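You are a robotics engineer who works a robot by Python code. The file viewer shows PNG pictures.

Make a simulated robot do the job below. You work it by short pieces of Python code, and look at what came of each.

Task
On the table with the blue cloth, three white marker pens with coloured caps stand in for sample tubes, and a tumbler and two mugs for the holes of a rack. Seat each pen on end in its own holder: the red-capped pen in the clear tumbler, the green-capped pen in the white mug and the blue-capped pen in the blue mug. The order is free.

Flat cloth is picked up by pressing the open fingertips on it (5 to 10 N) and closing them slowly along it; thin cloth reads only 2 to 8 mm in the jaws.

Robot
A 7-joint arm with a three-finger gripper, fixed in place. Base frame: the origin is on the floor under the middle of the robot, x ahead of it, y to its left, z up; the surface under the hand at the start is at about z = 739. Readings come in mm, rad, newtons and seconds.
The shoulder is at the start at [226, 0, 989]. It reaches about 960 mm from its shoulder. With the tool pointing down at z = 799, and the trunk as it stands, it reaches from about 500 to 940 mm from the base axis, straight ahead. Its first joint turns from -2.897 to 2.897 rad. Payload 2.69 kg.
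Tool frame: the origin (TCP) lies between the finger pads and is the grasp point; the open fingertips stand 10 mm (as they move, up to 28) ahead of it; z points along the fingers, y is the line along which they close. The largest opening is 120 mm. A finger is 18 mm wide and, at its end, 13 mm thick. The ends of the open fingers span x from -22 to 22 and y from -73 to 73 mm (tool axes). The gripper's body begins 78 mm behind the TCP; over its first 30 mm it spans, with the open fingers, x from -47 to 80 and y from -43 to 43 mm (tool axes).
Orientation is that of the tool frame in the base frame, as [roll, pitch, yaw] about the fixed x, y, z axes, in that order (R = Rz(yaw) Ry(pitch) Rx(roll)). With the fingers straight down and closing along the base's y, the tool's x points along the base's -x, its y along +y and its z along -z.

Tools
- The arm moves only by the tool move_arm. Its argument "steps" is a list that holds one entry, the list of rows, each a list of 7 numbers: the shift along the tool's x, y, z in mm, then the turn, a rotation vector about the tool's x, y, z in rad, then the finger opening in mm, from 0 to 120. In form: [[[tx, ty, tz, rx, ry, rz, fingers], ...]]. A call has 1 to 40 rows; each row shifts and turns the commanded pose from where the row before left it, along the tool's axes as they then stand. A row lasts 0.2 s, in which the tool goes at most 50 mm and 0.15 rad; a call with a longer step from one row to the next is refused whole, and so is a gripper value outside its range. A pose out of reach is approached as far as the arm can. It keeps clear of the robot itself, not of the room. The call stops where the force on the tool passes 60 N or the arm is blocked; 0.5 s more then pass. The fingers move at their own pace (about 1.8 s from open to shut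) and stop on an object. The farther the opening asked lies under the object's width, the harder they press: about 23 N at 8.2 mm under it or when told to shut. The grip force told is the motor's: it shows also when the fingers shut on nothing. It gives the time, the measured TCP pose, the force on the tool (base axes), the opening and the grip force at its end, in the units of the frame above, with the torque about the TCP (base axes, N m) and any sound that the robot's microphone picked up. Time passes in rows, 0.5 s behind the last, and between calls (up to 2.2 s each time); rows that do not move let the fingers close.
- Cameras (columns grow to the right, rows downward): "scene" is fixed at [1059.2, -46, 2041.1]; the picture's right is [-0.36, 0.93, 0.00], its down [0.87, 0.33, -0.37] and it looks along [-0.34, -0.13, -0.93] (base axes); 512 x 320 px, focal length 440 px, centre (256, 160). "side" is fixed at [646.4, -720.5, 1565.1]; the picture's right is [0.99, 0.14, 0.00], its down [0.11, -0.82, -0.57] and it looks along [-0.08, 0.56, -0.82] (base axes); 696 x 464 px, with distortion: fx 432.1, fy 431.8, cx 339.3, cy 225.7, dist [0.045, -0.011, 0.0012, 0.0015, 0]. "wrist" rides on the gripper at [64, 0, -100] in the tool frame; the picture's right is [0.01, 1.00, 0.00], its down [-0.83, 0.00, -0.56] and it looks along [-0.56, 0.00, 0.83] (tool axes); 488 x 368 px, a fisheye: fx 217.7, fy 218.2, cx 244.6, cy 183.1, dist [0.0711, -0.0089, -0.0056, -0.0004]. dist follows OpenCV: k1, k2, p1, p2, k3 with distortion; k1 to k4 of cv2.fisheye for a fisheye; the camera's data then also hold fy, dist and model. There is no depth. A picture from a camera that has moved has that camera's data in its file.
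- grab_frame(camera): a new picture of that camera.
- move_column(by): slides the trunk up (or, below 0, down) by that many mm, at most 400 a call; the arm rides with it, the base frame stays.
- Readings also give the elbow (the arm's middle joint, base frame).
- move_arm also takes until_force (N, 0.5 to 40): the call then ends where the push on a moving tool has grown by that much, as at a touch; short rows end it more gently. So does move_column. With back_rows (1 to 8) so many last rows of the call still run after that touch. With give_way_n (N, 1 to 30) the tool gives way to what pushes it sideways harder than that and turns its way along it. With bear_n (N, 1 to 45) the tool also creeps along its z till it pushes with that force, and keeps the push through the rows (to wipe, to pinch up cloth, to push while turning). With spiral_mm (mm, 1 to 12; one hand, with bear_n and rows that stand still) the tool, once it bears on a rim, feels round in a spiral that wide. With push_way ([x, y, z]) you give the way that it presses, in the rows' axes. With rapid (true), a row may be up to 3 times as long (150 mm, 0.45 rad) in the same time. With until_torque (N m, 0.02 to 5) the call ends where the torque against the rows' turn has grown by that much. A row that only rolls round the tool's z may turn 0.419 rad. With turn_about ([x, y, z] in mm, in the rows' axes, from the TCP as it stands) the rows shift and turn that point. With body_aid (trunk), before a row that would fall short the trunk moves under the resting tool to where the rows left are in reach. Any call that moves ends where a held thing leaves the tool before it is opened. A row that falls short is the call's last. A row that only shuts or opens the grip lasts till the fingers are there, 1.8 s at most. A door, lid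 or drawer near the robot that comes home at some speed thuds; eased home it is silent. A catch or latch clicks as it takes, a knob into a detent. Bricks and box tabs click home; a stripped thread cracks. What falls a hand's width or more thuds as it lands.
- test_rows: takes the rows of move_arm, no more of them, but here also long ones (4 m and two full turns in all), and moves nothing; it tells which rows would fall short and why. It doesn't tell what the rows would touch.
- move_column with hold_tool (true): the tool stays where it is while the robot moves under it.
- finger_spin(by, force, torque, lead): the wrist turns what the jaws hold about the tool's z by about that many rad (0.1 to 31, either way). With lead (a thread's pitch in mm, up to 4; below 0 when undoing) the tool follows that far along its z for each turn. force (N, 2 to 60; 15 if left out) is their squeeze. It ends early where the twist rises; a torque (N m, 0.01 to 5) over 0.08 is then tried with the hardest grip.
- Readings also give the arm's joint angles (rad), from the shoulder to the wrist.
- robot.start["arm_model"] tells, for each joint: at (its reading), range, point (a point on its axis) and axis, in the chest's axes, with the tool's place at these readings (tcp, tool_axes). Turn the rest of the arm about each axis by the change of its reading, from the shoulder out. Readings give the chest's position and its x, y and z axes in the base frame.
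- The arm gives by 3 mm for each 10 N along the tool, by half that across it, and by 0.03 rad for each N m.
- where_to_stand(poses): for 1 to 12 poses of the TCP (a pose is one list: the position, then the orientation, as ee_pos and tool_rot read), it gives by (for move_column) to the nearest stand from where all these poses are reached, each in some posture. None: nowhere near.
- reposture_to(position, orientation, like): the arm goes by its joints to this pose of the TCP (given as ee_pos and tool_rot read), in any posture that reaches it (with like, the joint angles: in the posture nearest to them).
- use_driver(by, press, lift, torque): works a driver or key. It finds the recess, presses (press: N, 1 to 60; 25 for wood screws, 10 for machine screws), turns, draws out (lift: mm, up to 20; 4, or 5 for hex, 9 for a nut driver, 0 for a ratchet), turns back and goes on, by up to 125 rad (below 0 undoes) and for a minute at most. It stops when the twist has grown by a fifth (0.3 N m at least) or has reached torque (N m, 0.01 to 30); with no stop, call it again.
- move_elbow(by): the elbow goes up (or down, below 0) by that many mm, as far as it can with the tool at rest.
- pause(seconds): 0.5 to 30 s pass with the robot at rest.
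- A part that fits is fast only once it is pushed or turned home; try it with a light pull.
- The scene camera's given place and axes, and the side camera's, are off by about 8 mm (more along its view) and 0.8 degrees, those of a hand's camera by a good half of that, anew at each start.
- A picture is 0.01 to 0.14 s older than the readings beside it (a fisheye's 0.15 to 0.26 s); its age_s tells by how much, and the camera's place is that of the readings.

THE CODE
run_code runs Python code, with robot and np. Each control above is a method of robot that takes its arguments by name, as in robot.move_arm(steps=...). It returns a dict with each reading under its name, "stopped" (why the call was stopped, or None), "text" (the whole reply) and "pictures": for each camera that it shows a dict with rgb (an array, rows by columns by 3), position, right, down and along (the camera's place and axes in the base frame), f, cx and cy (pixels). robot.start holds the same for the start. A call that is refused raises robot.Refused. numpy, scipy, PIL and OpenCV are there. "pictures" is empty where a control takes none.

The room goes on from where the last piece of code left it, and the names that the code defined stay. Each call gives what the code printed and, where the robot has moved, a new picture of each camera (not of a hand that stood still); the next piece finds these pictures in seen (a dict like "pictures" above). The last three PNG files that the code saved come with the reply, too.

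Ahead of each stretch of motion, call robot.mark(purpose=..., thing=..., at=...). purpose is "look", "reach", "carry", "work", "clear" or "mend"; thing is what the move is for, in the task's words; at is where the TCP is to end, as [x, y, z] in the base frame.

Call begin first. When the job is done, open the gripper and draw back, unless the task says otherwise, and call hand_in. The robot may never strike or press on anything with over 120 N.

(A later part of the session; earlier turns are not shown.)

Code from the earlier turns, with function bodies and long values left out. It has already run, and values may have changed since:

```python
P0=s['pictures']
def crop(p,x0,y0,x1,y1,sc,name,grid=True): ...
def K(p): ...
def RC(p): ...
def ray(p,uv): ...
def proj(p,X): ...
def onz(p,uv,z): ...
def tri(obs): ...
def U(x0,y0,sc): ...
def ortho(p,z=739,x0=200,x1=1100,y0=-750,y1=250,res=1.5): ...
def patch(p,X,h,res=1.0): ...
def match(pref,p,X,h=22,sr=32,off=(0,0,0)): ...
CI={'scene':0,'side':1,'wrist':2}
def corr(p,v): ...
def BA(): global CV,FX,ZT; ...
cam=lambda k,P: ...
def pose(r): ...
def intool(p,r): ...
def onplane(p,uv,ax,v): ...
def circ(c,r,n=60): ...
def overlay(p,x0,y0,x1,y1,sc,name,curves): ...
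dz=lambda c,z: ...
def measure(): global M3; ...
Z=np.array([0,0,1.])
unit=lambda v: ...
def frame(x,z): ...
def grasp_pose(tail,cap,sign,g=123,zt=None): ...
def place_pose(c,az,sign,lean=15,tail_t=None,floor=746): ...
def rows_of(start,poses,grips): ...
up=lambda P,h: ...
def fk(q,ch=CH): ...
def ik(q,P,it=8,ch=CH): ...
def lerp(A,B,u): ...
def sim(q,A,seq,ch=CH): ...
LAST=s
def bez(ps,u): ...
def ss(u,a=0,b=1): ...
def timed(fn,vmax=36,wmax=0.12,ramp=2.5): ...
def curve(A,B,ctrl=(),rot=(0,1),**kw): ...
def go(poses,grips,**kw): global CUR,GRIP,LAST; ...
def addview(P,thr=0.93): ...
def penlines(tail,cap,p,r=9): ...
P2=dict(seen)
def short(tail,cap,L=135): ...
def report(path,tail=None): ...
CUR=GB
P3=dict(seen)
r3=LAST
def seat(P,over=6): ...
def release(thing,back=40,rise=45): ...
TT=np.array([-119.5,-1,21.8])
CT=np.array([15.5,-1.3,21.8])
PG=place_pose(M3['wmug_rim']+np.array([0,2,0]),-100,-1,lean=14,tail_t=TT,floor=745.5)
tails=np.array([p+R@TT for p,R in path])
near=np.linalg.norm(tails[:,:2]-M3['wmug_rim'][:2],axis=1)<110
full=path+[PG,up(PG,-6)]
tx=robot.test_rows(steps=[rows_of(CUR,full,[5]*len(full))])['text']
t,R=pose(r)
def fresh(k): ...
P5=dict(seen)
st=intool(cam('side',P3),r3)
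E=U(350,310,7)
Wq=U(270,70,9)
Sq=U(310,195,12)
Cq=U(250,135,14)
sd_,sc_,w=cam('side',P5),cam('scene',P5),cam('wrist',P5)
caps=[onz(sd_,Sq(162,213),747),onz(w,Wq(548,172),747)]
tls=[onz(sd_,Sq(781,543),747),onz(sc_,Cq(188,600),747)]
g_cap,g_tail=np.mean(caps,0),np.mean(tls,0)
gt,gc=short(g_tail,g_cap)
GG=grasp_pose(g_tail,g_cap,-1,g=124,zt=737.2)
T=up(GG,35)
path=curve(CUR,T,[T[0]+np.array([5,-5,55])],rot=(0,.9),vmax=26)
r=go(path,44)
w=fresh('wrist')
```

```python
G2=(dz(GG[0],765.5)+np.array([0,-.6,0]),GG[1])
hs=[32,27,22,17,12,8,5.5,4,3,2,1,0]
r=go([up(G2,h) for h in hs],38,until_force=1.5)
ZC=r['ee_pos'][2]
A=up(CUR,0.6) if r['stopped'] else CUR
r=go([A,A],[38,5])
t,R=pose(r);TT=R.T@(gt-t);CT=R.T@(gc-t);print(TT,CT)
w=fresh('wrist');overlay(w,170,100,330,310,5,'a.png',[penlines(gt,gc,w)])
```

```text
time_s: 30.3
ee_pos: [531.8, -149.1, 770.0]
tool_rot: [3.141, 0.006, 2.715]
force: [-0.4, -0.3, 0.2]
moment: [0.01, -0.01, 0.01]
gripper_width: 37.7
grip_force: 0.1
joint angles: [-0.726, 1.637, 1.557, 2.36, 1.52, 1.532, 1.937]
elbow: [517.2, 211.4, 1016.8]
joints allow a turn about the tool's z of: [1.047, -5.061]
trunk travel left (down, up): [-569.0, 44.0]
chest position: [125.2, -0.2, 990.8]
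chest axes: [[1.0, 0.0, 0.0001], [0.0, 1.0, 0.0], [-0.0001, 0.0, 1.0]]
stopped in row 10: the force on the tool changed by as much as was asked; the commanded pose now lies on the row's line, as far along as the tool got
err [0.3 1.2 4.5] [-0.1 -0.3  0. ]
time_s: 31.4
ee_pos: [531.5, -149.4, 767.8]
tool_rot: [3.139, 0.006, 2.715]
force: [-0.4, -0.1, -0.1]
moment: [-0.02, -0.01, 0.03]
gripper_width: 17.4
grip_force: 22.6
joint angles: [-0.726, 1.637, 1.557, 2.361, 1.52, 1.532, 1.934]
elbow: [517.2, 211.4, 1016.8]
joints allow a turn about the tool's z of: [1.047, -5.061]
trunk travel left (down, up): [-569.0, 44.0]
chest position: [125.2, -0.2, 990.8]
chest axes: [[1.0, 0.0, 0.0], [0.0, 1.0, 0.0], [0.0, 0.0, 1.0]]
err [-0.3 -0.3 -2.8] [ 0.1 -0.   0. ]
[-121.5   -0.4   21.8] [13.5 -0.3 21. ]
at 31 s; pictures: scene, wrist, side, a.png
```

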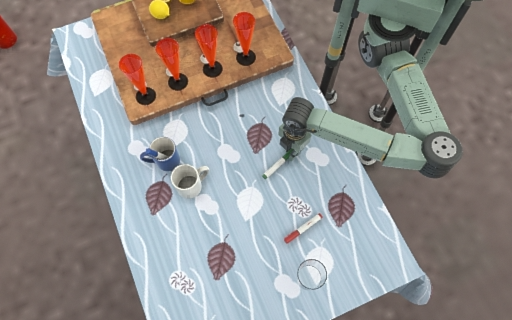

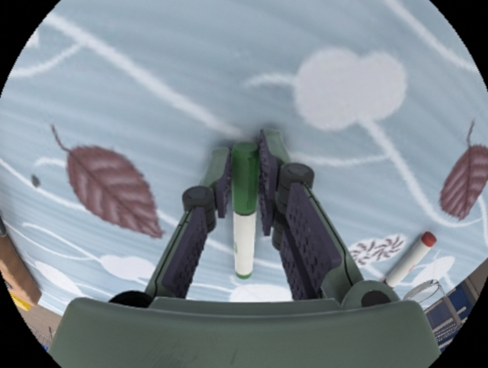

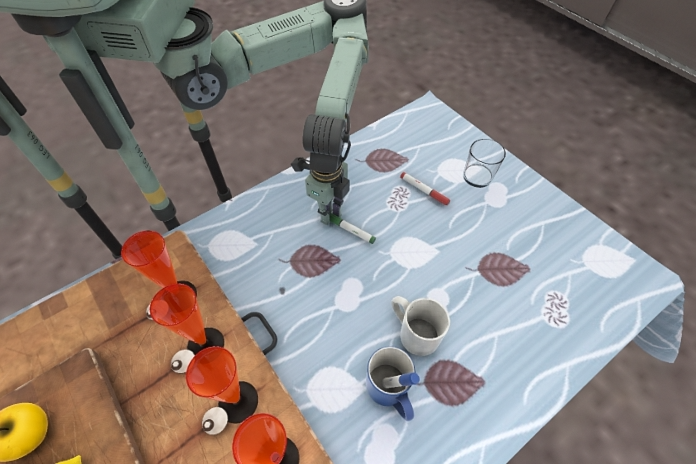

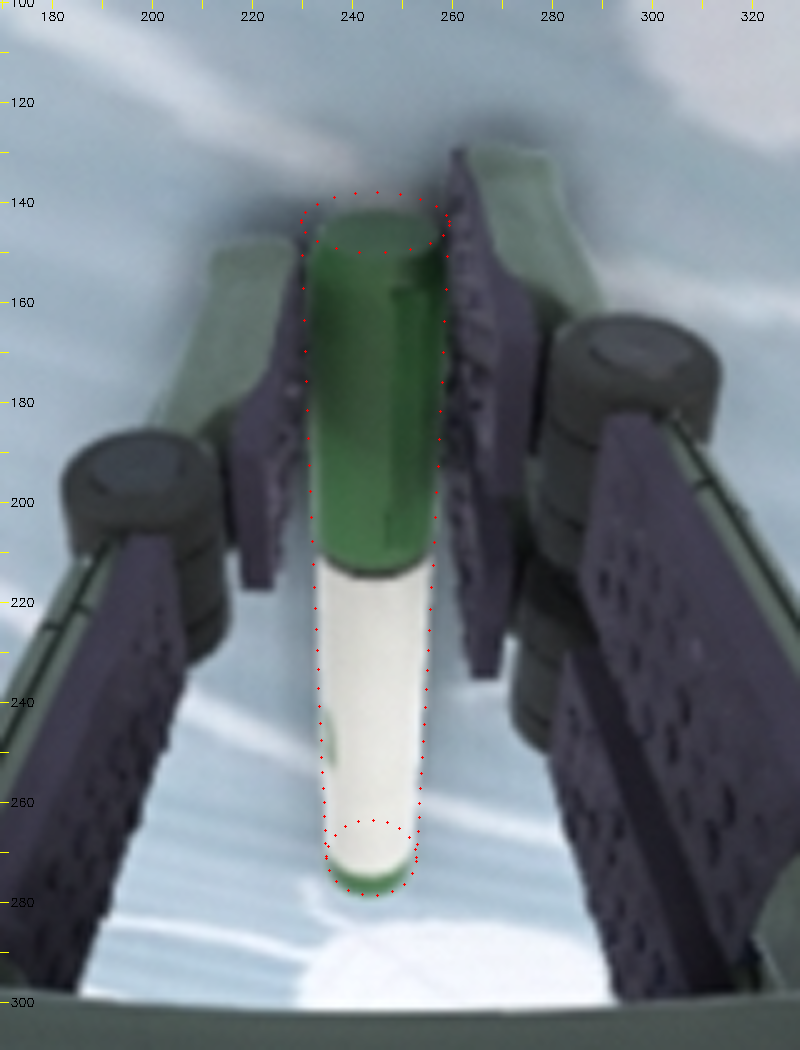

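```python
TT=np.array([-122,-.3,21.3]);CT=np.array([12.5,0,20.8])
CUR=(dz(CUR[0],769.3),CUR[1])
PG=place_pose(M3['wmug_rim']+np.array([0,2,0]),-100,-1,lean=14,tail_t=TT,floor=745.5);T=up(PG,114)
path=curve(CUR,T,[CUR[0]+Z*130,T[0]+np.array([-70,70,15])],rot=(.1,1),ramp=3)
tails=np.array([p+R@TT for p,R in path]);near=np.linalg.norm(tails[:,:2]-M3['wmug_rim'][:2],axis=1)<110
full=path+[PG,up(PG,-6)];tx=robot.test_rows(steps=[rows_of(CUR,full,[5]*len(full))])['text'];print(tx)
assert tails[near,2].min()>852 and 'every row' in tx
robot.mark(purpose='carry',thing='green-capped pen to the white mug',at=PG[0].tolist())
r=go(path,5)
t,R=pose(r);print(t+R@TT)
sd_=fresh('side');overlay(sd_,380,260,490,380,7,'a.png',[penlines(t+R@TT,t+R@CT,sd_),circ(M3['wmug_rim'],36)])
w=fresh('wrist');overlay(w,170,100,330,330,4,'b.png',[penlines(t+R@TT,t+R@CT,w),circ(M3['wmug_rim'],36)])
```

```text
every row is in reach
time_s: 37.0
ee_pos: [750.5, -412.3, 986.0]
tool_rot: [3.126, -1.328, -1.736]
force: [-0.4, 0.2, 0.2]
moment: [0.0, -0.01, -0.02]
gripper_width: 17.4
grip_force: 23.0
joint angles: [-0.344, 1.449, 1.292, 1.389, 0.731, 0.887, 1.007]
elbow: [577.6, 89.5, 958.3]
joints allow a turn about the tool's z of: [2.094, -4.887]
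trunk travel left (down, up): [-569.0, 44.0]
chest position: [125.2, -0.2, 991.0]
chest axes: [[1.0, 0.0, 0.0], [0.0, 1.0, 0.0], [0.0, 0.0, 1.0]]
err [ 0.6 -0.5  1. ] [-0.1  0.2 -0.3]
[ 751.9 -403.8  862.5]
at 37 s; pictures: scene, wrist, side, a.png, b.png
```

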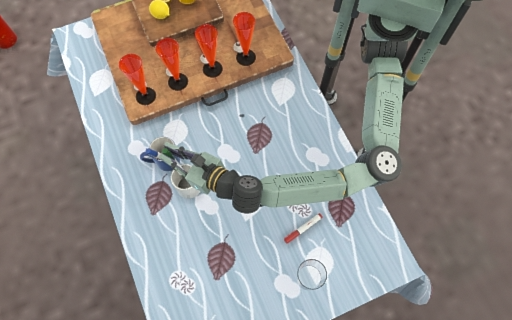

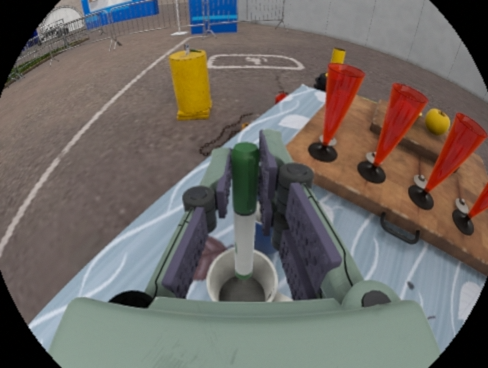

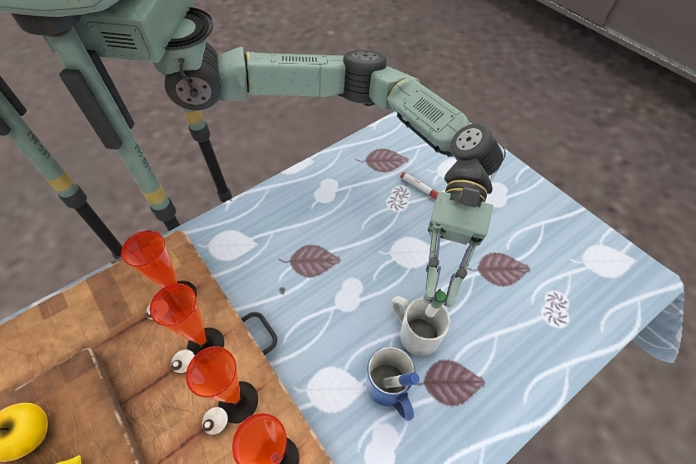

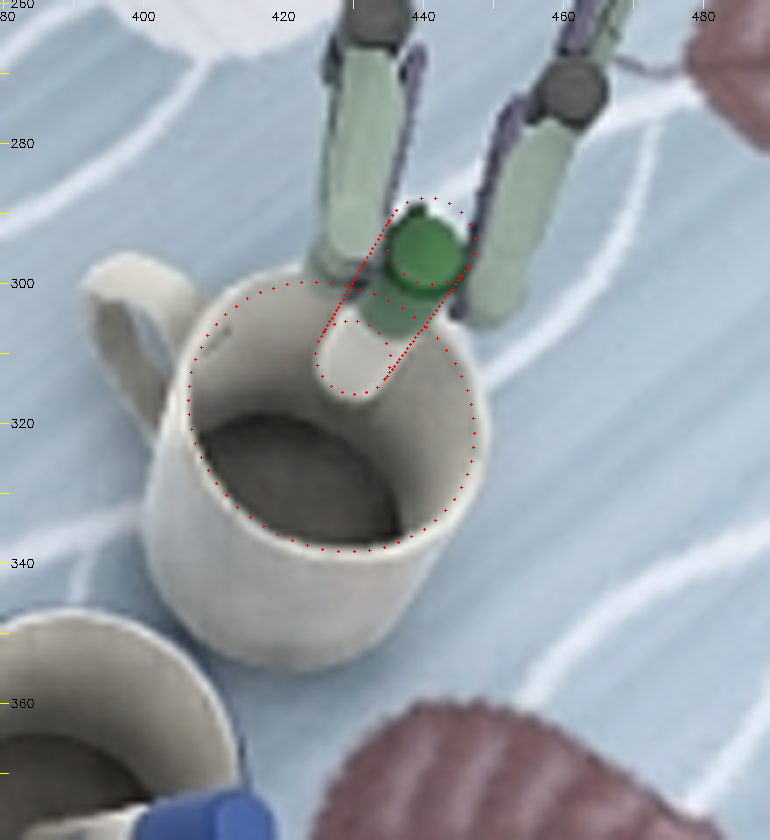

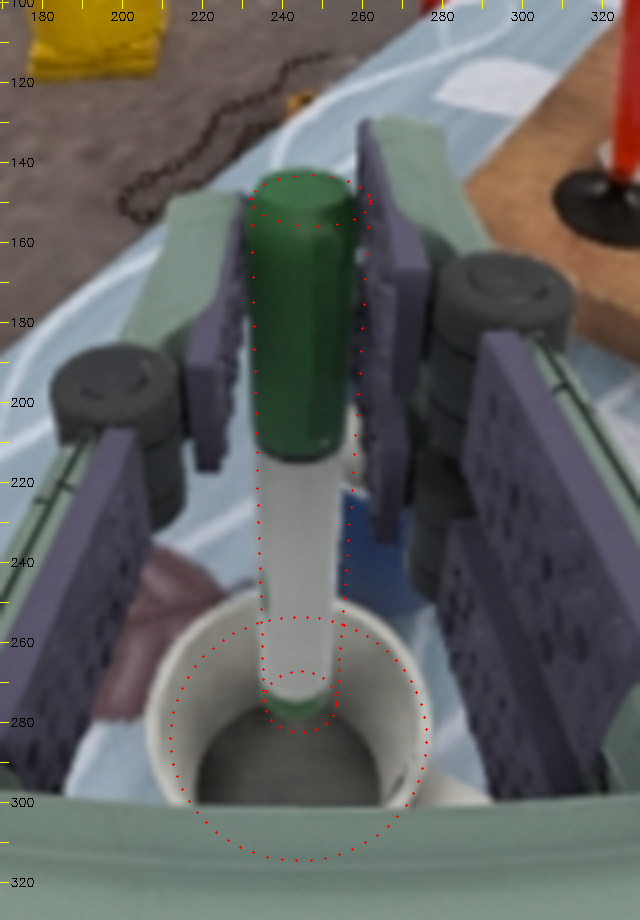

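```python
r=seat(PG);t,R=pose(r);print('tail',t+R@TT)
sd_=fresh('side');overlay(sd_,380,270,490,390,7,'a.png',[circ(M3['wmug_rim'],36)])
crop(P0['side'],395,165,460,215,14,'b.png')
```

```text
every row is in reach
time_s: 38.8
ee_pos: [750.4, -412.6, 878.2]
tool_rot: [3.126, -1.328, -1.736]
force: [0.0, 0.5, 0.2]
moment: [0.01, -0.01, 0.01]
gripper_width: 17.4
grip_force: 23.1
joint angles: [-0.361, 1.274, 1.36, 1.393, 0.794, 0.862, 1.145]
elbow: [558.7, 87.5, 892.0]
joints allow a turn about the tool's z of: [1.92, -5.236]
trunk travel left (down, up): [-569.0, 44.0]
chest position: [125.2, -0.2, 991.0]
chest axes: [[1.0, 0.0, -0.0001], [0.0, 1.0, 0.0], [0.0001, 0.0, 1.0]]
err [ 0.5 -0.8 -1.8] [-0.1  0.2 -0.3]
time_s: 40.6
ee_pos: [750.5, -413.0, 872.2]
tool_rot: [3.126, -1.33, -1.733]
force: [0.6, 0.3, 0.9]
moment: [0.04, -0.01, -0.02]
gripper_width: 17.4
grip_force: 23.1
joint angles: [-0.363, 1.279, 1.381, 1.388, 0.771, 0.853, 1.168]
elbow: [562.6, 91.6, 895.3]
joints allow a turn about the tool's z of: [1.92, -5.236]
trunk travel left (down, up): [-569.0, 44.0]
chest position: [125.1, -0.2, 990.7]
chest axes: [[1.0, 0.0, 0.0001], [0.0, 1.0, 0.0], [-0.0001, 0.0, 1.0]]
stopped in row 7: the force on the tool changed by as much as was asked; the commanded pose now lies on the row's line, as far along as the tool got
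err [ 0.6 -1.2  7.2] [-0.2  0.2 -0.2]
tail [ 751.8 -404.7  748.6]
at 41 s; pictures: scene, wrist, side, a.png, b.png
```

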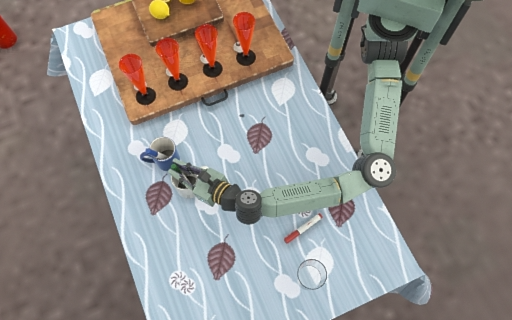

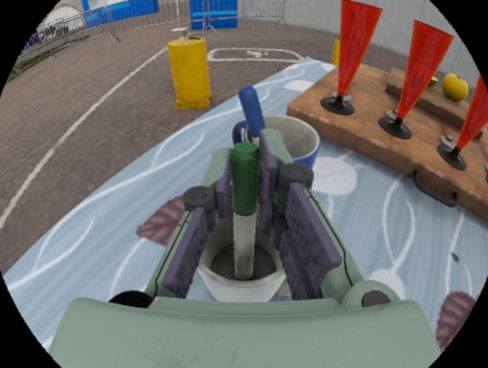

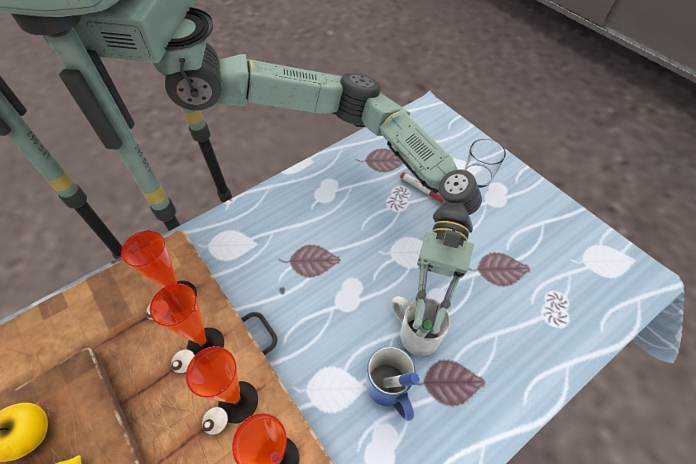

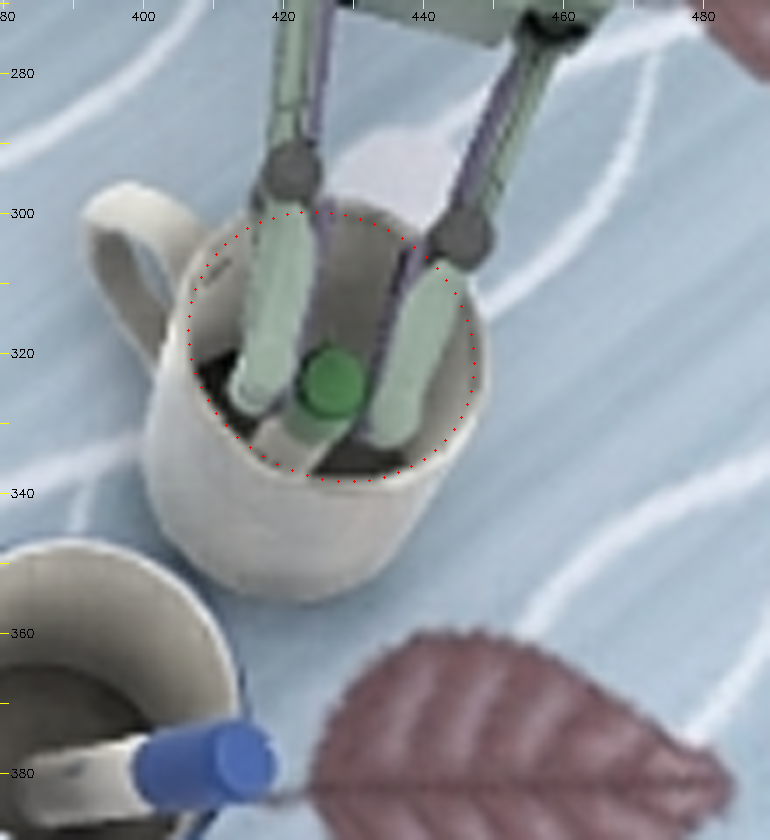

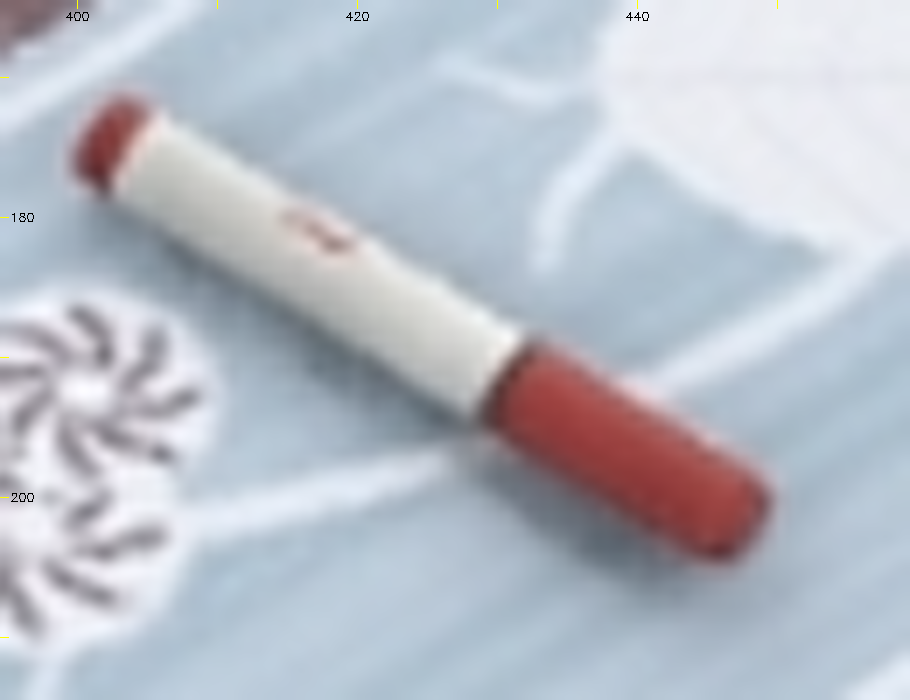

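```python
r=release('green-capped pen in the white mug')
GR=grasp_pose(M3['red_tail'],M3['red_cap'],1,g=123,zt=738.5);T=up(GR,45)
path=curve(CUR,T,[CUR[0]+np.array([8,55,30]),T[0]+np.array([0,-25,90])],rot=(0,.95))
tx=robot.test_rows(steps=[rows_of(CUR,path+[GR],[44]*(len(path)+1))])['text'];print(tx,len(path))
if 'every row' in tx and not r['stopped']:
    robot.mark(purpose='reach',thing='red-capped pen',at=GR[0].tolist())
    r=go(path,46)
rt,rc=short(M3['red_tail'],M3['red_cap'])
w=fresh('wrist');overlay(w,170,0,330,200,5,'a.png',[penlines(rt,rc,w)])
overlay(fresh('side'),340,270,480,430,6,'b.png',[circ(M3['bmug_rim'],36),circ(M3['wmug_rim'],36)])
overlay(w,320,60,488,300,4,'c.png',[circ(M3['tumb_rim'],38),circ(M3['tumb_bot'],33)])
```

```text
time_s: 42.7
ee_pos: [757.9, -374.1, 927.1]
tool_rot: [3.127, -1.327, -1.735]
force: [-0.6, -0.5, -0.1]
moment: [-0.01, 0.0, 0.01]
gripper_width: 45.9
grip_force: 0.3
joint angles: [-0.431, 1.349, 1.33, 1.422, 0.742, 0.918, 1.105]
elbow: [560.6, 118.4, 919.8]
joints allow a turn about the tool's z of: [2.094, -5.061]
trunk travel left (down, up): [-569.0, 44.0]
chest position: [125.2, -0.2, 990.7]
chest axes: [[1.0, 0.0, 0.0], [0.0, 1.0, 0.0], [0.0, 0.0, 1.0]]
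err [0.5 0.7 0.4] [ 0.2 -0.  -0.1]
every row is in reach 25
time_s: 48.2
ee_pos: [790.4, -60.9, 815.2]
tool_rot: [-3.141, -0.002, 2.565]
force: [-0.6, -0.2, 0.2]
moment: [0.03, -0.03, 0.02]
gripper_width: 45.9
grip_force: 0.0
joint angles: [-0.651, 1.644, 1.499, 1.515, 1.501, 1.648, 2.85]
elbow: [534.6, 191.5, 1022.0]
joints allow a turn about the tool's z of: [0.0, -5.934]
trunk travel left (down, up): [-569.0, 44.0]
chest position: [127.6, -0.1, 991.7]
chest axes: [[1.0, 0.0, 0.0], [0.0, 1.0, 0.0], [0.0, 0.0, 1.0]]
err [-1.5  1.9  1.7] [0.  0.1 0.2]
at 48 s; pictures: scene, wrist, side, a.png, b.png, c.png
```

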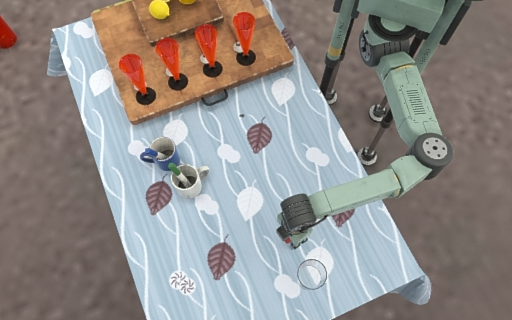

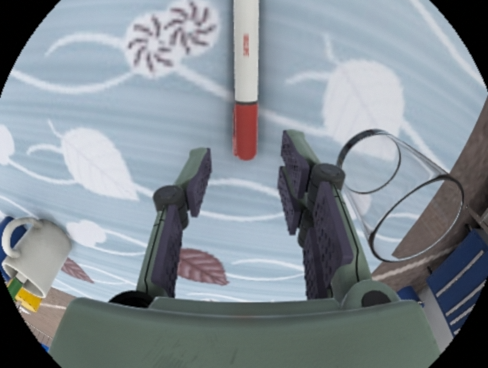

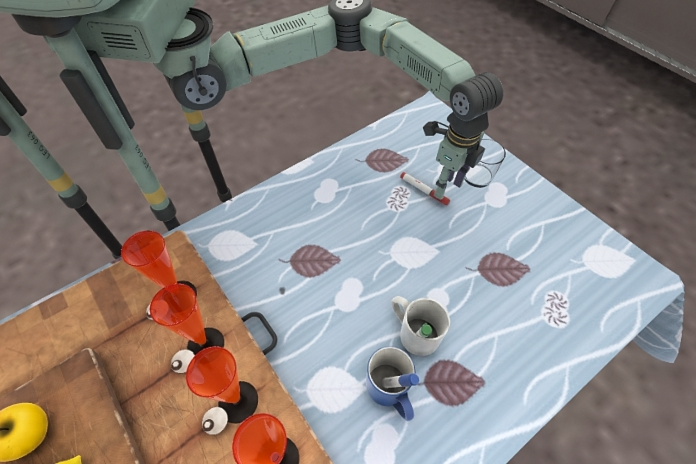

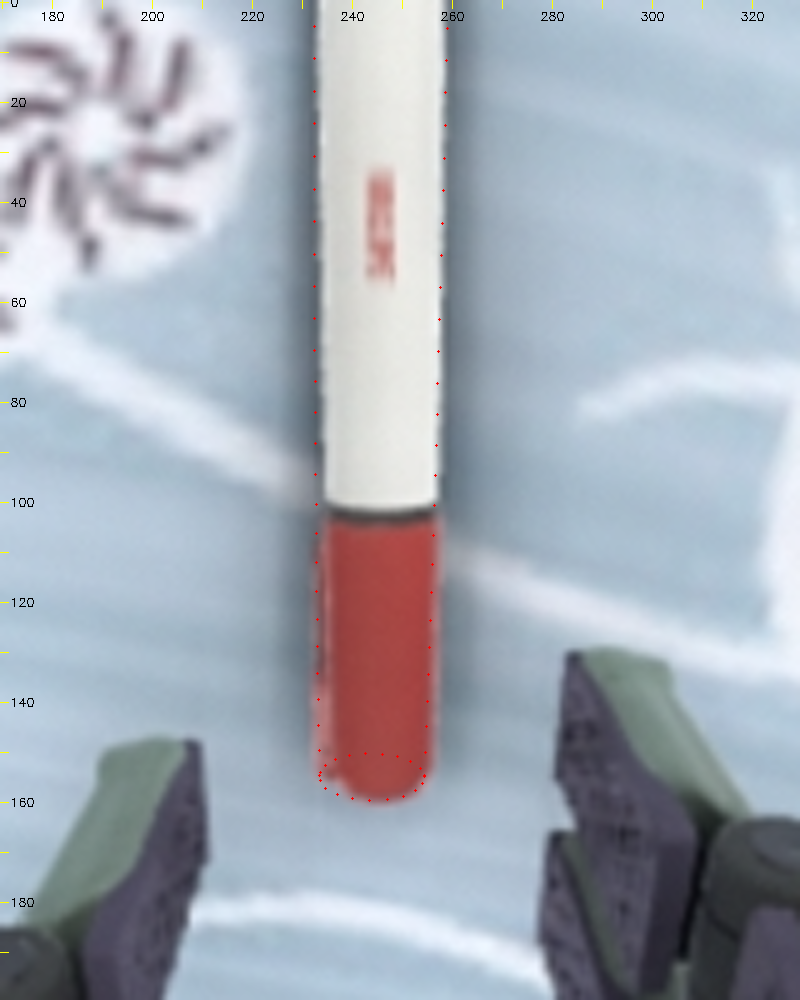

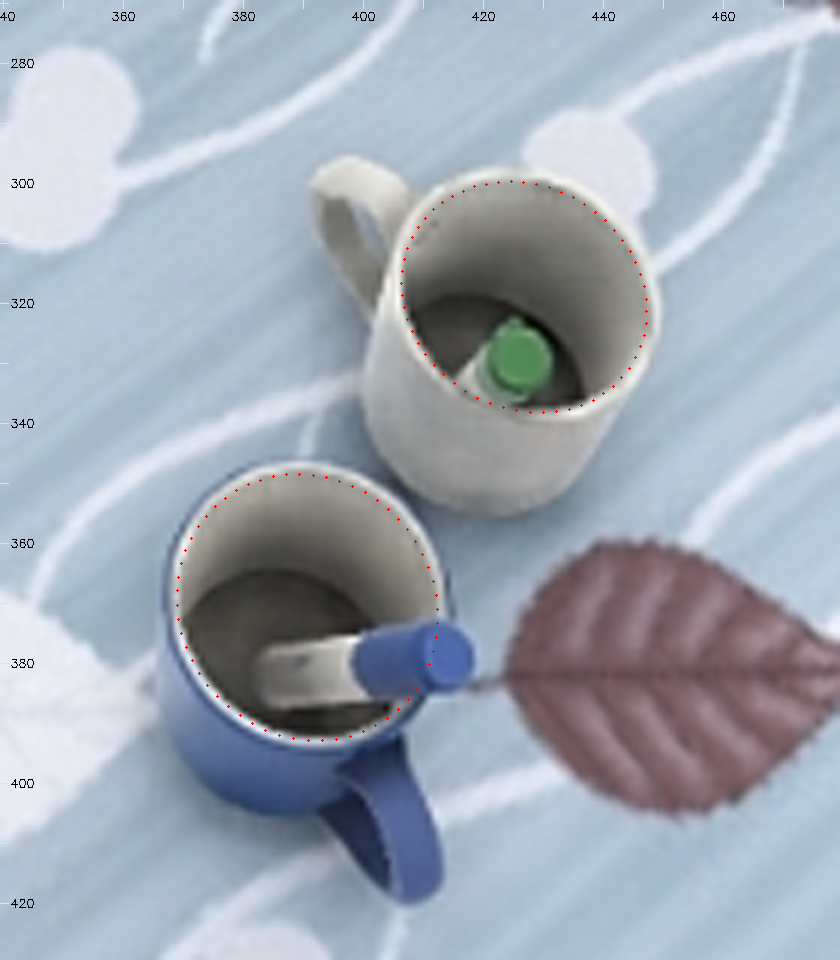

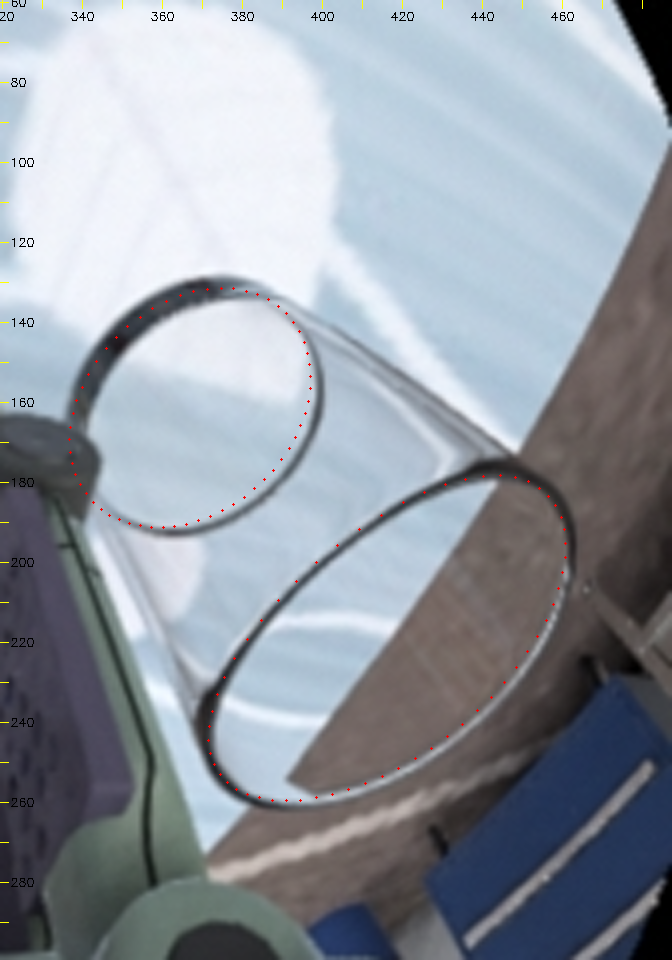

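```python
GR=grasp_pose(M3['red_tail'],M3['red_cap'],1,g=123.5,zt=738.0)
path=curve(CUR,GR,vmax=14,ramp=2.5)
r=go(path+[GR,GR],[42]*len(path)+[42,5])
t,R=pose(r);TT=R.T@(rt-t);CT=R.T@(rc-t);print(TT,CT)
w=fresh('wrist');overlay(w,160,0,340,260,4,'a.png',[penlines(rt,rc,w)])
for az in(-45,-33,-15,0,15):
    PR=place_pose(M3['tumb_rim'],az,1,tail_t=TT,floor=746);T=up(PR,112)
    path=curve(CUR,T,[CUR[0]+Z*130,T[0]+np.array([-45,-45,5])],rot=(.12,1),ramp=3)
    full=path+[PR,up(PR,-8)]
    print(az,len(path),robot.test_rows(steps=[rows_of(CUR,full,[5]*len(full))])['text'])
    sim(np.array(LAST['joint angles']),CUR,[T,PR])
```

```text
time_s: 50.6
ee_pos: [792.5, -60.9, 769.6]
tool_rot: [-3.141, -0.002, 2.565]
force: [-0.9, -0.5, 0.6]
mean force: [-0.03, -0.17, 0.28]
moment: [-0.02, -0.02, 0.01]
gripper_width: 20.1
grip_force: 22.8
joint angles: [-0.654, 1.588, 1.553, 1.525, 1.552, 1.59, 2.847]
elbow: [531.9, 191.3, 998.5]
joints allow a turn about the tool's z of: [0.0, -5.76]
trunk travel left (down, up): [-569.0, 44.0]
chest position: [127.6, -0.1, 991.6]
chest axes: [[1.0, 0.0, 0.0], [0.0, 1.0, 0.0], [0.0, 0.0, 1.0]]
err [0.2 2.2 1.6] [0.  0.1 0.2]
[120.   -1.4  23.1] [-15.   -2.   22.8]
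-45 18 would fall short: row 11, 12, 13, 14, 15, 16, 17, 18, 19, 20 (row 11: joint 7 at its end (1 is at the shoulder); short by 14.0 mm and 0.122 rad; another posture of the arm reaches the last pose; with body_aid the robot looks for a place from which the rows are in reach)
   [-1.06, 1.2, 1.05, 1.68, 1.47, 0.86, 3.56] elbow [420.  282.1 872.8]
   [-1.11, 1.0, 1.15, 1.68, 1.51, 0.81, 3.74] elbow [393.7 262.6 805.3]
-33 18 every row is in reach
   [-1.13, 1.26, 1.16, 1.83, 1.81, 0.72, 3.13] elbow [403.6 298.9 890. ]
   [-1.19, 1.07, 1.32, 1.83, 1.88, 0.61, 3.27] elbow [377.  284.2 824. ]
-15 18 every row is in reach
   [-1.13, 1.33, 1.26, 1.99, 2.41, 0.83, 2.44] elbow [407.9 303.1 913.6]
   [-1.18, 1.12, 1.42, 1.99, 2.64, 0.72, 2.46] elbow [382.1 287.9 835.6]
0 19 would fall short: row 20, 21 (row 20: joint 5 at its end (1 is at the shoulder); short by 44.0 mm and 0.0 rad; another posture of the arm reaches the last pose; with body_aid the robot looks for a place from which the rows are in reach)
   [-1.06, 1.45, 1.35, 2.04, 2.69, 1.08, 2.02] elbow [431.1 295.4 952.7]
   [-1.1, 1.25, 1.53, 2.04, 2.97, 1.0, 1.97] elbow [412.7 289.  877.8]
15 19 every row is in reach
   [-0.95, 1.62, 1.46, 2.02, 2.76, 1.37, 1.71] elbow [ 464.2  271.  1009.9]
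   [-0.95, 1.47, 1.66, 2.02, 3.01, 1.33, 1.6] elbow [462.1 270.8 948.7]
at 51 s; pictures: scene, wrist, side, a.png
```

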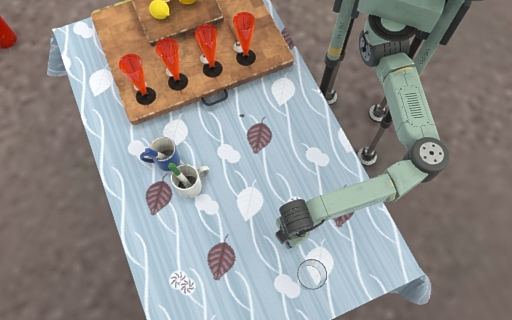

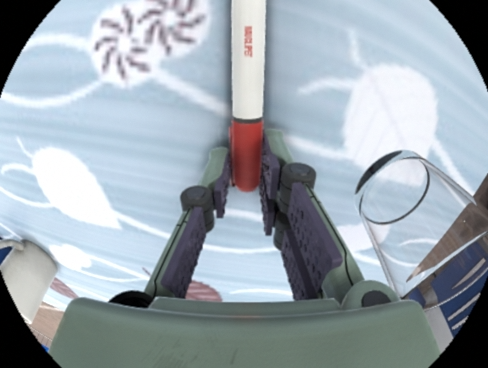

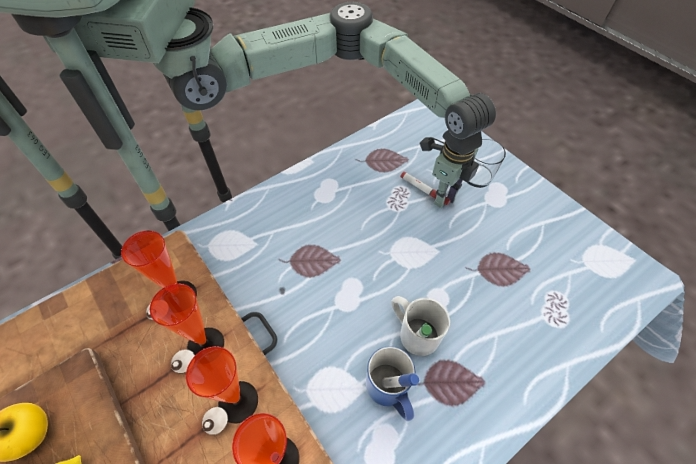

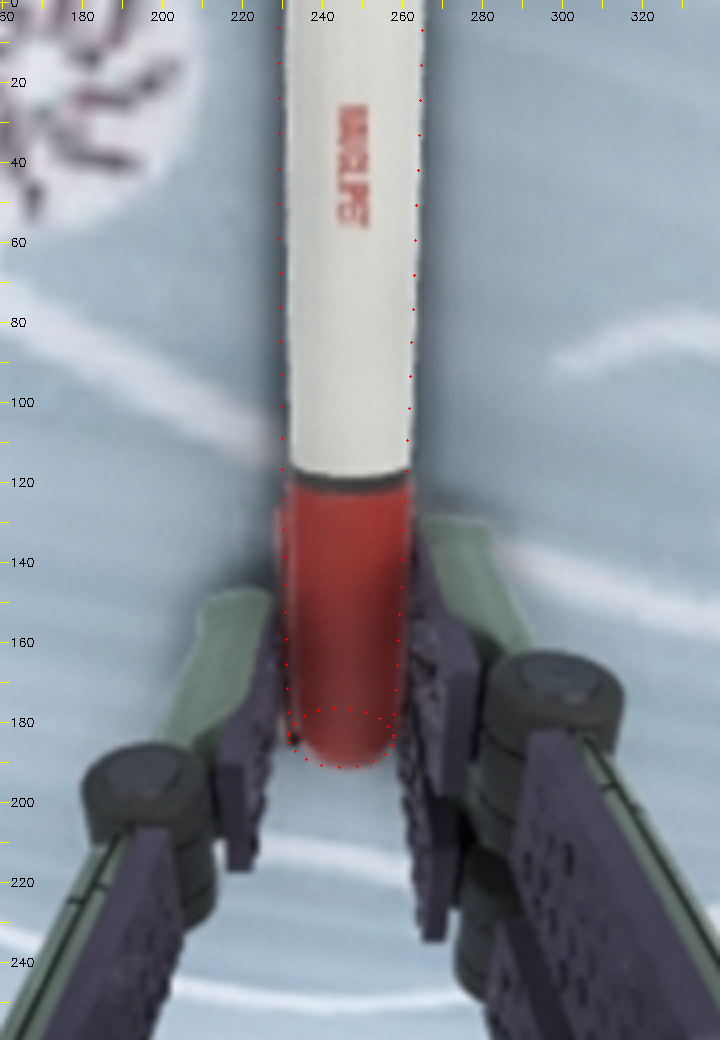

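```python
TT=np.array([121.5,0,21.3]);CT=np.array([-13.5,0,20.8])
TC=np.array([877,27.6,828.5])
PR=place_pose(TC,-20,1,tail_t=TT,floor=746.5);T=up(PR,110)
path=curve(CUR,T,[CUR[0]+Z*130,T[0]+np.array([-45,-45,5])],rot=(.12,1),ramp=3.5)
report(path,TT)
tails=np.array([p+R@TT for p,R in path]);near=np.linalg.norm(tails[:,:2]-TC[:2],axis=1)<90
full=path+[PR,up(PR,-6)];tx=robot.test_rows(steps=[rows_of(CUR,full,[5]*len(full))])['text'];print(tx)
assert tails[near,2].min()>848 and 'every row' in tx
robot.mark(purpose='carry',thing='red-capped pen to the clear tumbler',at=PR[0].tolist())
r=go(path,5)
t,R=pose(r);print(t+R@TT)
sd_=fresh('side');overlay(sd_,440,80,560,200,7,'a.png',[penlines(t+R@TT,t+R@CT,sd_),circ(TC,38)])
sc_=fresh('scene');overlay(sc_,275,235,350,320,10,'b.png',[penlines(t+R@TT,t+R@CT,sc_),circ(TC,38)])
```

```text
[792.3 -63.  773.1] wrist [ 792.3  -63.  1008.1] flute 610.0 [690.7   3.6 751.8]
[792.7 -62.7 788.4] wrist [ 792.7  -62.7 1023.4] flute 611.0 [691.1   4.  767.1]
[794.4 -61.2 813.8] wrist [ 794.4  -61.2 1048.8] flute 613.0 [692.8   5.4 792.5]
[798.7 -57.6 845.8] wrist [ 789.6  -53.1 1080.6] flute 616.0 [697.6   8.  819.3]
[803.6 -53.4 869.4] wrist [ 776.6  -40.2 1102.5] flute 616.0 [704.    9.6 832.8]
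[808.5 -49.1 887.8] wrist [ 760.9  -26.2 1116.8] flute 616.0 [711.8  10.6 839.8]
[813.5 -44.7 903. ] wrist [ 744.5  -12.2 1125.3] flute 612.0 [720.9  11.  843.6]
[818.7 -40.2 916.2] wrist [ 728.3    1.5 1129. ] flute 609.0 [731.5  11.  845.5]
[824.1 -35.4 927.8] wrist [ 712.7   14.7 1128.6] flute 606.0 [743.4  10.7 846.6]
[829.6 -30.4 938.2] wrist [ 698.4   27.2 1124.5] flute 605.0 [756.7  10.2 847.4]
[835.5 -25.1 947.7] wrist [ 685.7   39.  1117. ] flute 605.0 [771.4   9.6 848.2]
[841.9 -19.3 956.3] wrist [ 675.1   50.  1106.7] flute 606.0 [787.4   9.3 849.4]
[848.8 -13.  964.1] wrist [ 667.    60.4 1093.7] flute 609.0 [804.7   9.4 851.1]
[856.6  -5.7 971.2] wrist [ 662.    70.5 1078.6] flute 613.0 [823.6  10.4 853.4]
[866.2   3.4 977.3] wrist [ 661.1   80.9 1061.8] flute 621.0 [844.4  13.2 856.3]
[875.5  12.3 980.7] wrist [ 664.6   90.  1049.5] flute 630.0 [861.4  18.  858.3]
[883.7  20.4 981.6] wrist [ 670.6   98.  1043.2] flute 640.0 [873.1  24.3 858.8]
[887.2  23.9 981.4] wrist [ 673.9  101.5 1042.3] flute 645.0 [877.   27.6 858.6]
every row is in reach
time_s: 54.6
ee_pos: [888.5, 24.9, 982.2]
tool_rot: [3.12, 1.304, 2.775]
force: [0.5, 1.1, -0.3]
moment: [-0.01, 0.01, 0.0]
gripper_width: 20.1
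grip_force: 22.4
joint angles: [-1.138, 1.328, 1.253, 1.953, 2.279, 0.761, 2.583]
elbow: [406.1, 304.3, 915.1]
joints allow a turn about the tool's z of: [1.571, -6.283]
trunk travel left (down, up): [-569.0, 44.0]
chest position: [127.7, -0.1, 991.4]
chest axes: [[1.0, 0.0, -0.0001], [0.0, 1.0, 0.0], [0.0001, 0.0, 1.0]]
err [1.3 1.  0.8] [0.4 0.2 0.2]
[877.9  29.4 859.4]
at 55 s; pictures: scene, wrist, side, a.png, b.png
```

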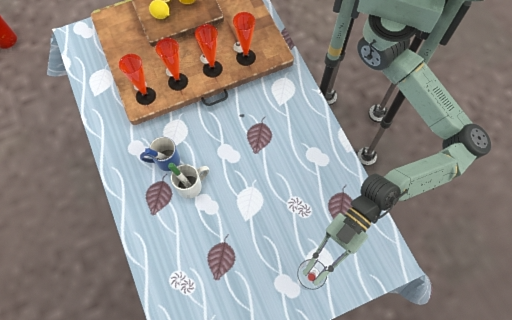

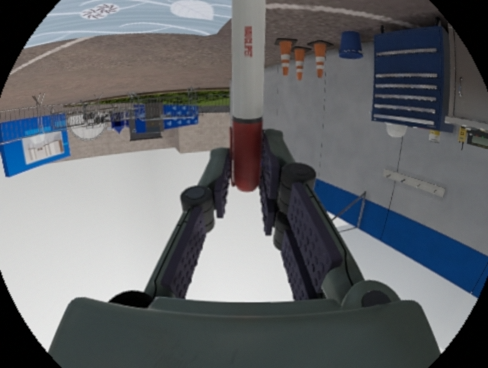

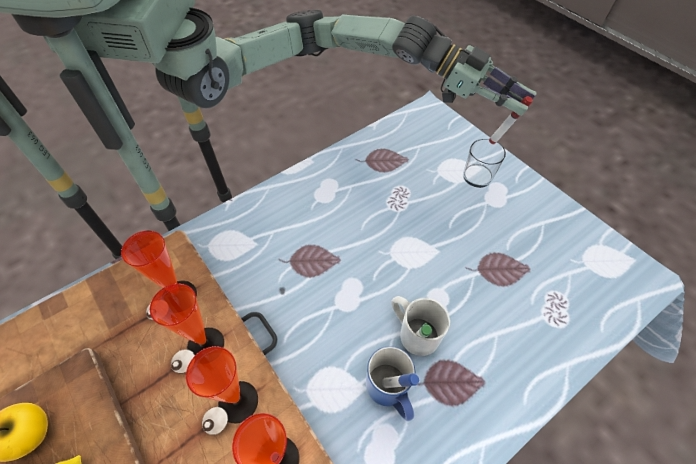

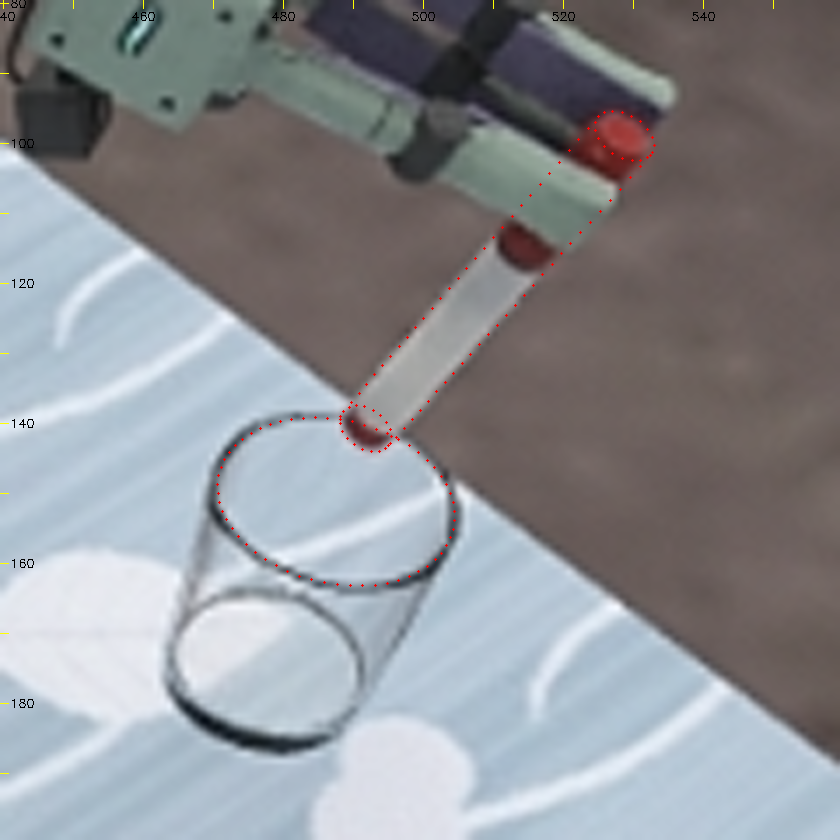

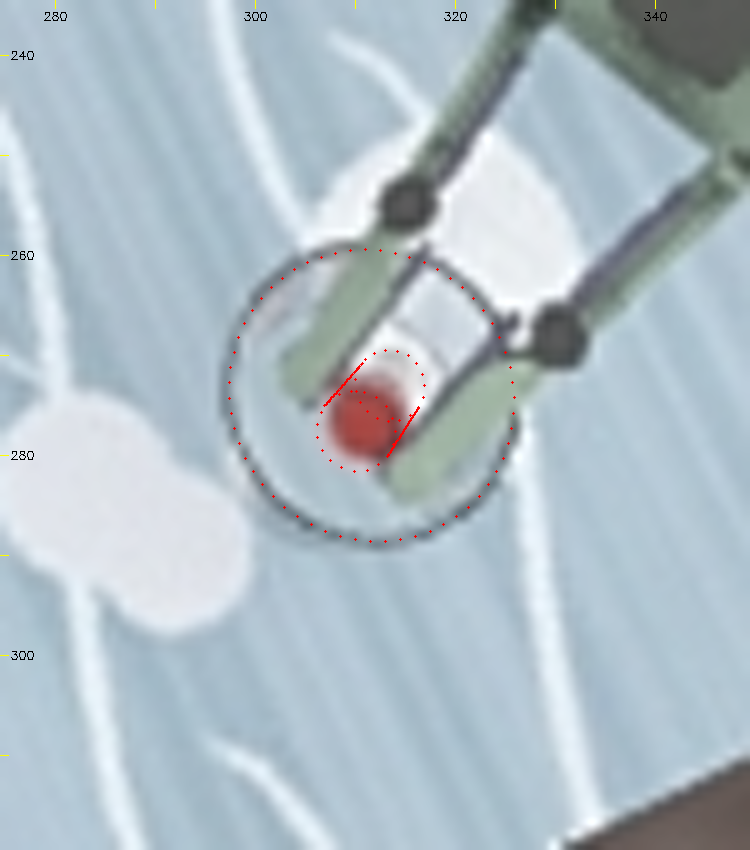

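```python
r=seat(PR);t,R=pose(r);print('tail',t+R@TT)
sd_=fresh('side');overlay(sd_,420,90,540,200,7,'a.png',[penlines(t+R@TT,t+R@CT,sd_),circ(TC,38)])
```

```text
every row is in reach
time_s: 56.2
ee_pos: [886.9, 24.1, 881.9]
tool_rot: [3.118, 1.304, 2.773]
force: [-1.0, -0.5, -0.3]
moment: [-0.02, -0.02, 0.01]
gripper_width: 20.1
grip_force: 23.3
joint angles: [-1.187, 1.134, 1.395, 1.957, 2.459, 0.663, 2.623]
elbow: [382.1, 291.3, 845.1]
joints allow a turn about the tool's z of: [1.222, -6.283]
trunk travel left (down, up): [-569.0, 44.0]
chest position: [125.8, -0.1, 991.1]
chest axes: [[1.0, 0.0, 0.0], [0.0, 1.0, 0.0], [0.0, 0.0, 1.0]]
err [-0.3  0.2  1.5] [0.4 0.1 0.2]
time_s: 58.3
ee_pos: [884.6, 24.9, 874.1]
tool_rot: [3.118, 1.303, 2.772]
force: [0.0, 0.3, 0.0]
moment: [-0.01, 0.01, -0.05]
gripper_width: 20.1
grip_force: 23.0
joint angles: [-1.192, 1.122, 1.407, 1.957, 2.473, 0.654, 2.625]
elbow: [379.0, 290.9, 840.3]
joints allow a turn about the tool's z of: [1.047, -6.283]
trunk travel left (down, up): [-569.0, 44.0]
chest position: [125.8, -0.1, 991.1]
chest axes: [[1.0, 0.0, 0.0], [0.0, 1.0, 0.0], [0.0, 0.0, 1.0]]
stopped in row 8: the force on the tool changed by as much as was asked; the commanded pose now lies on the row's line, as far along as the tool got
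err [-2.6  1.   8.7] [0.5 0.2 0.1]
tail [874.   29.6 751.3]
at 58 s; pictures: scene, wrist, side, a.png
```

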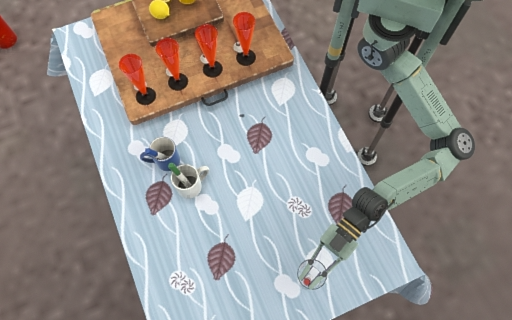

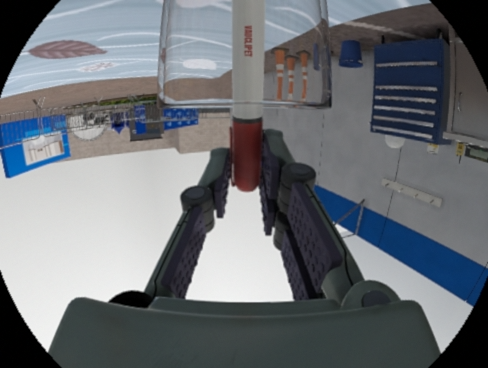

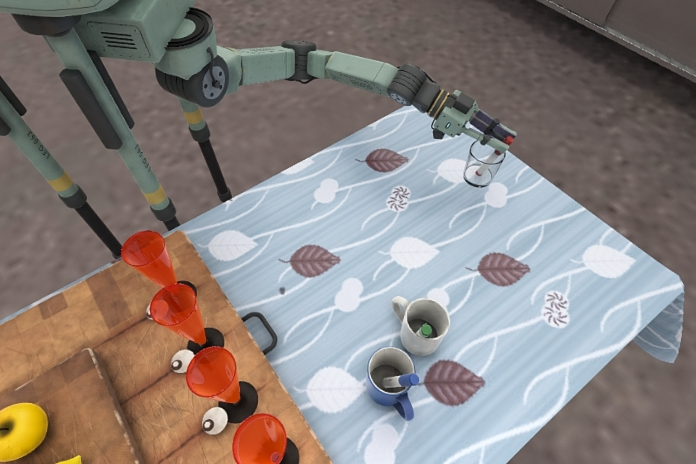

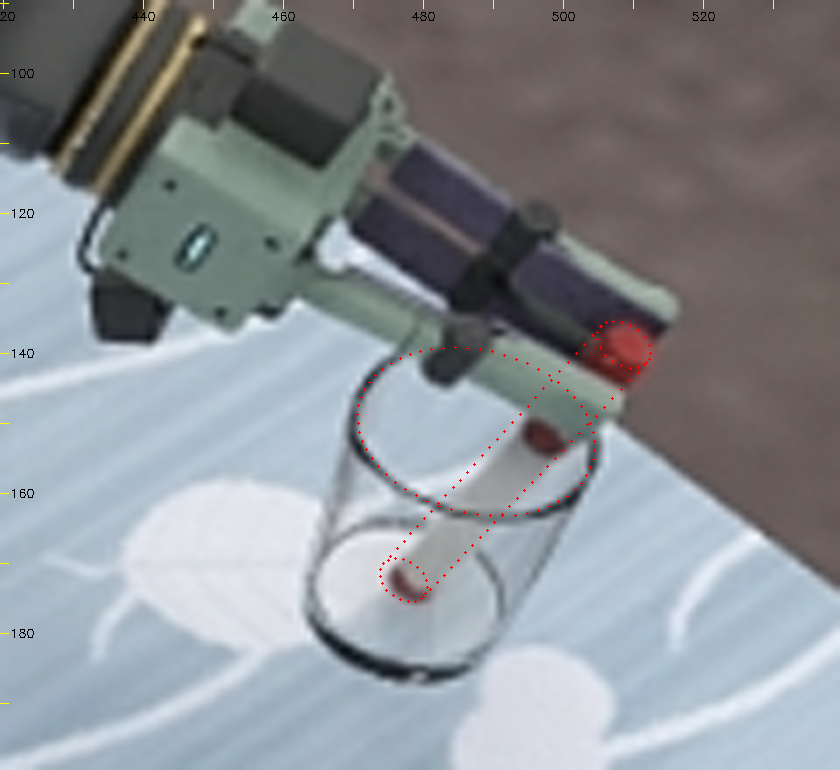

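```python
A=CUR;Bp=(A[0]-75*A[1][:,2]+95*Z,A[1])
path=curve(A,Bp,[A[0]-60*A[1][:,2]+15*Z],vmax=30,ramp=2)
gr=[46]+list(np.linspace(50,90,len(path)))
tx=robot.test_rows(steps=[rows_of(CUR,[A]+path,gr)])['text'];print(tx);assert 'every row' in tx
robot.mark(purpose='clear',thing='red-capped pen in the clear tumbler',at=Bp[0].tolist())
r=go([A]+path,gr)
sd_=fresh('side');sc_=fresh('scene')
overlay(sd_,440,110,540,200,9,'a.png',[circ(TC,38)])
overlay(sd_,340,270,480,430,6,'b.png',[circ(M3['bmug_rim'],36),circ(M3['wmug_rim'],36)])
crop(sc_,120,80,350,300,5,'c.png')
```

```text
every row is in reach
time_s: 60.8
ee_pos: [817.3, 48.5, 986.5]
tool_rot: [3.115, 1.304, 2.772]
force: [0.0, -0.9, -0.6]
moment: [0.0, -0.01, 0.0]
gripper_width: 90.3
grip_force: 0.1
joint angles: [-1.328, 1.304, 1.25, 2.159, 2.227, 0.799, 2.58]
elbow: [341.2, 331.6, 907.8]
joints allow a turn about the tool's z of: [1.396, -6.283]
trunk travel left (down, up): [-569.0, 44.0]
chest position: [125.8, -0.1, 991.3]
chest axes: [[1.0, 0.0, 0.0], [0.0, 1.0, 0.0], [0.0, 0.0, 1.0]]
err [ 0.8 -0.9 -2.4] [ 0.  -0.1  0.2]
at 61 s; pictures: scene, wrist, side, a.png, b.png, c.png
```

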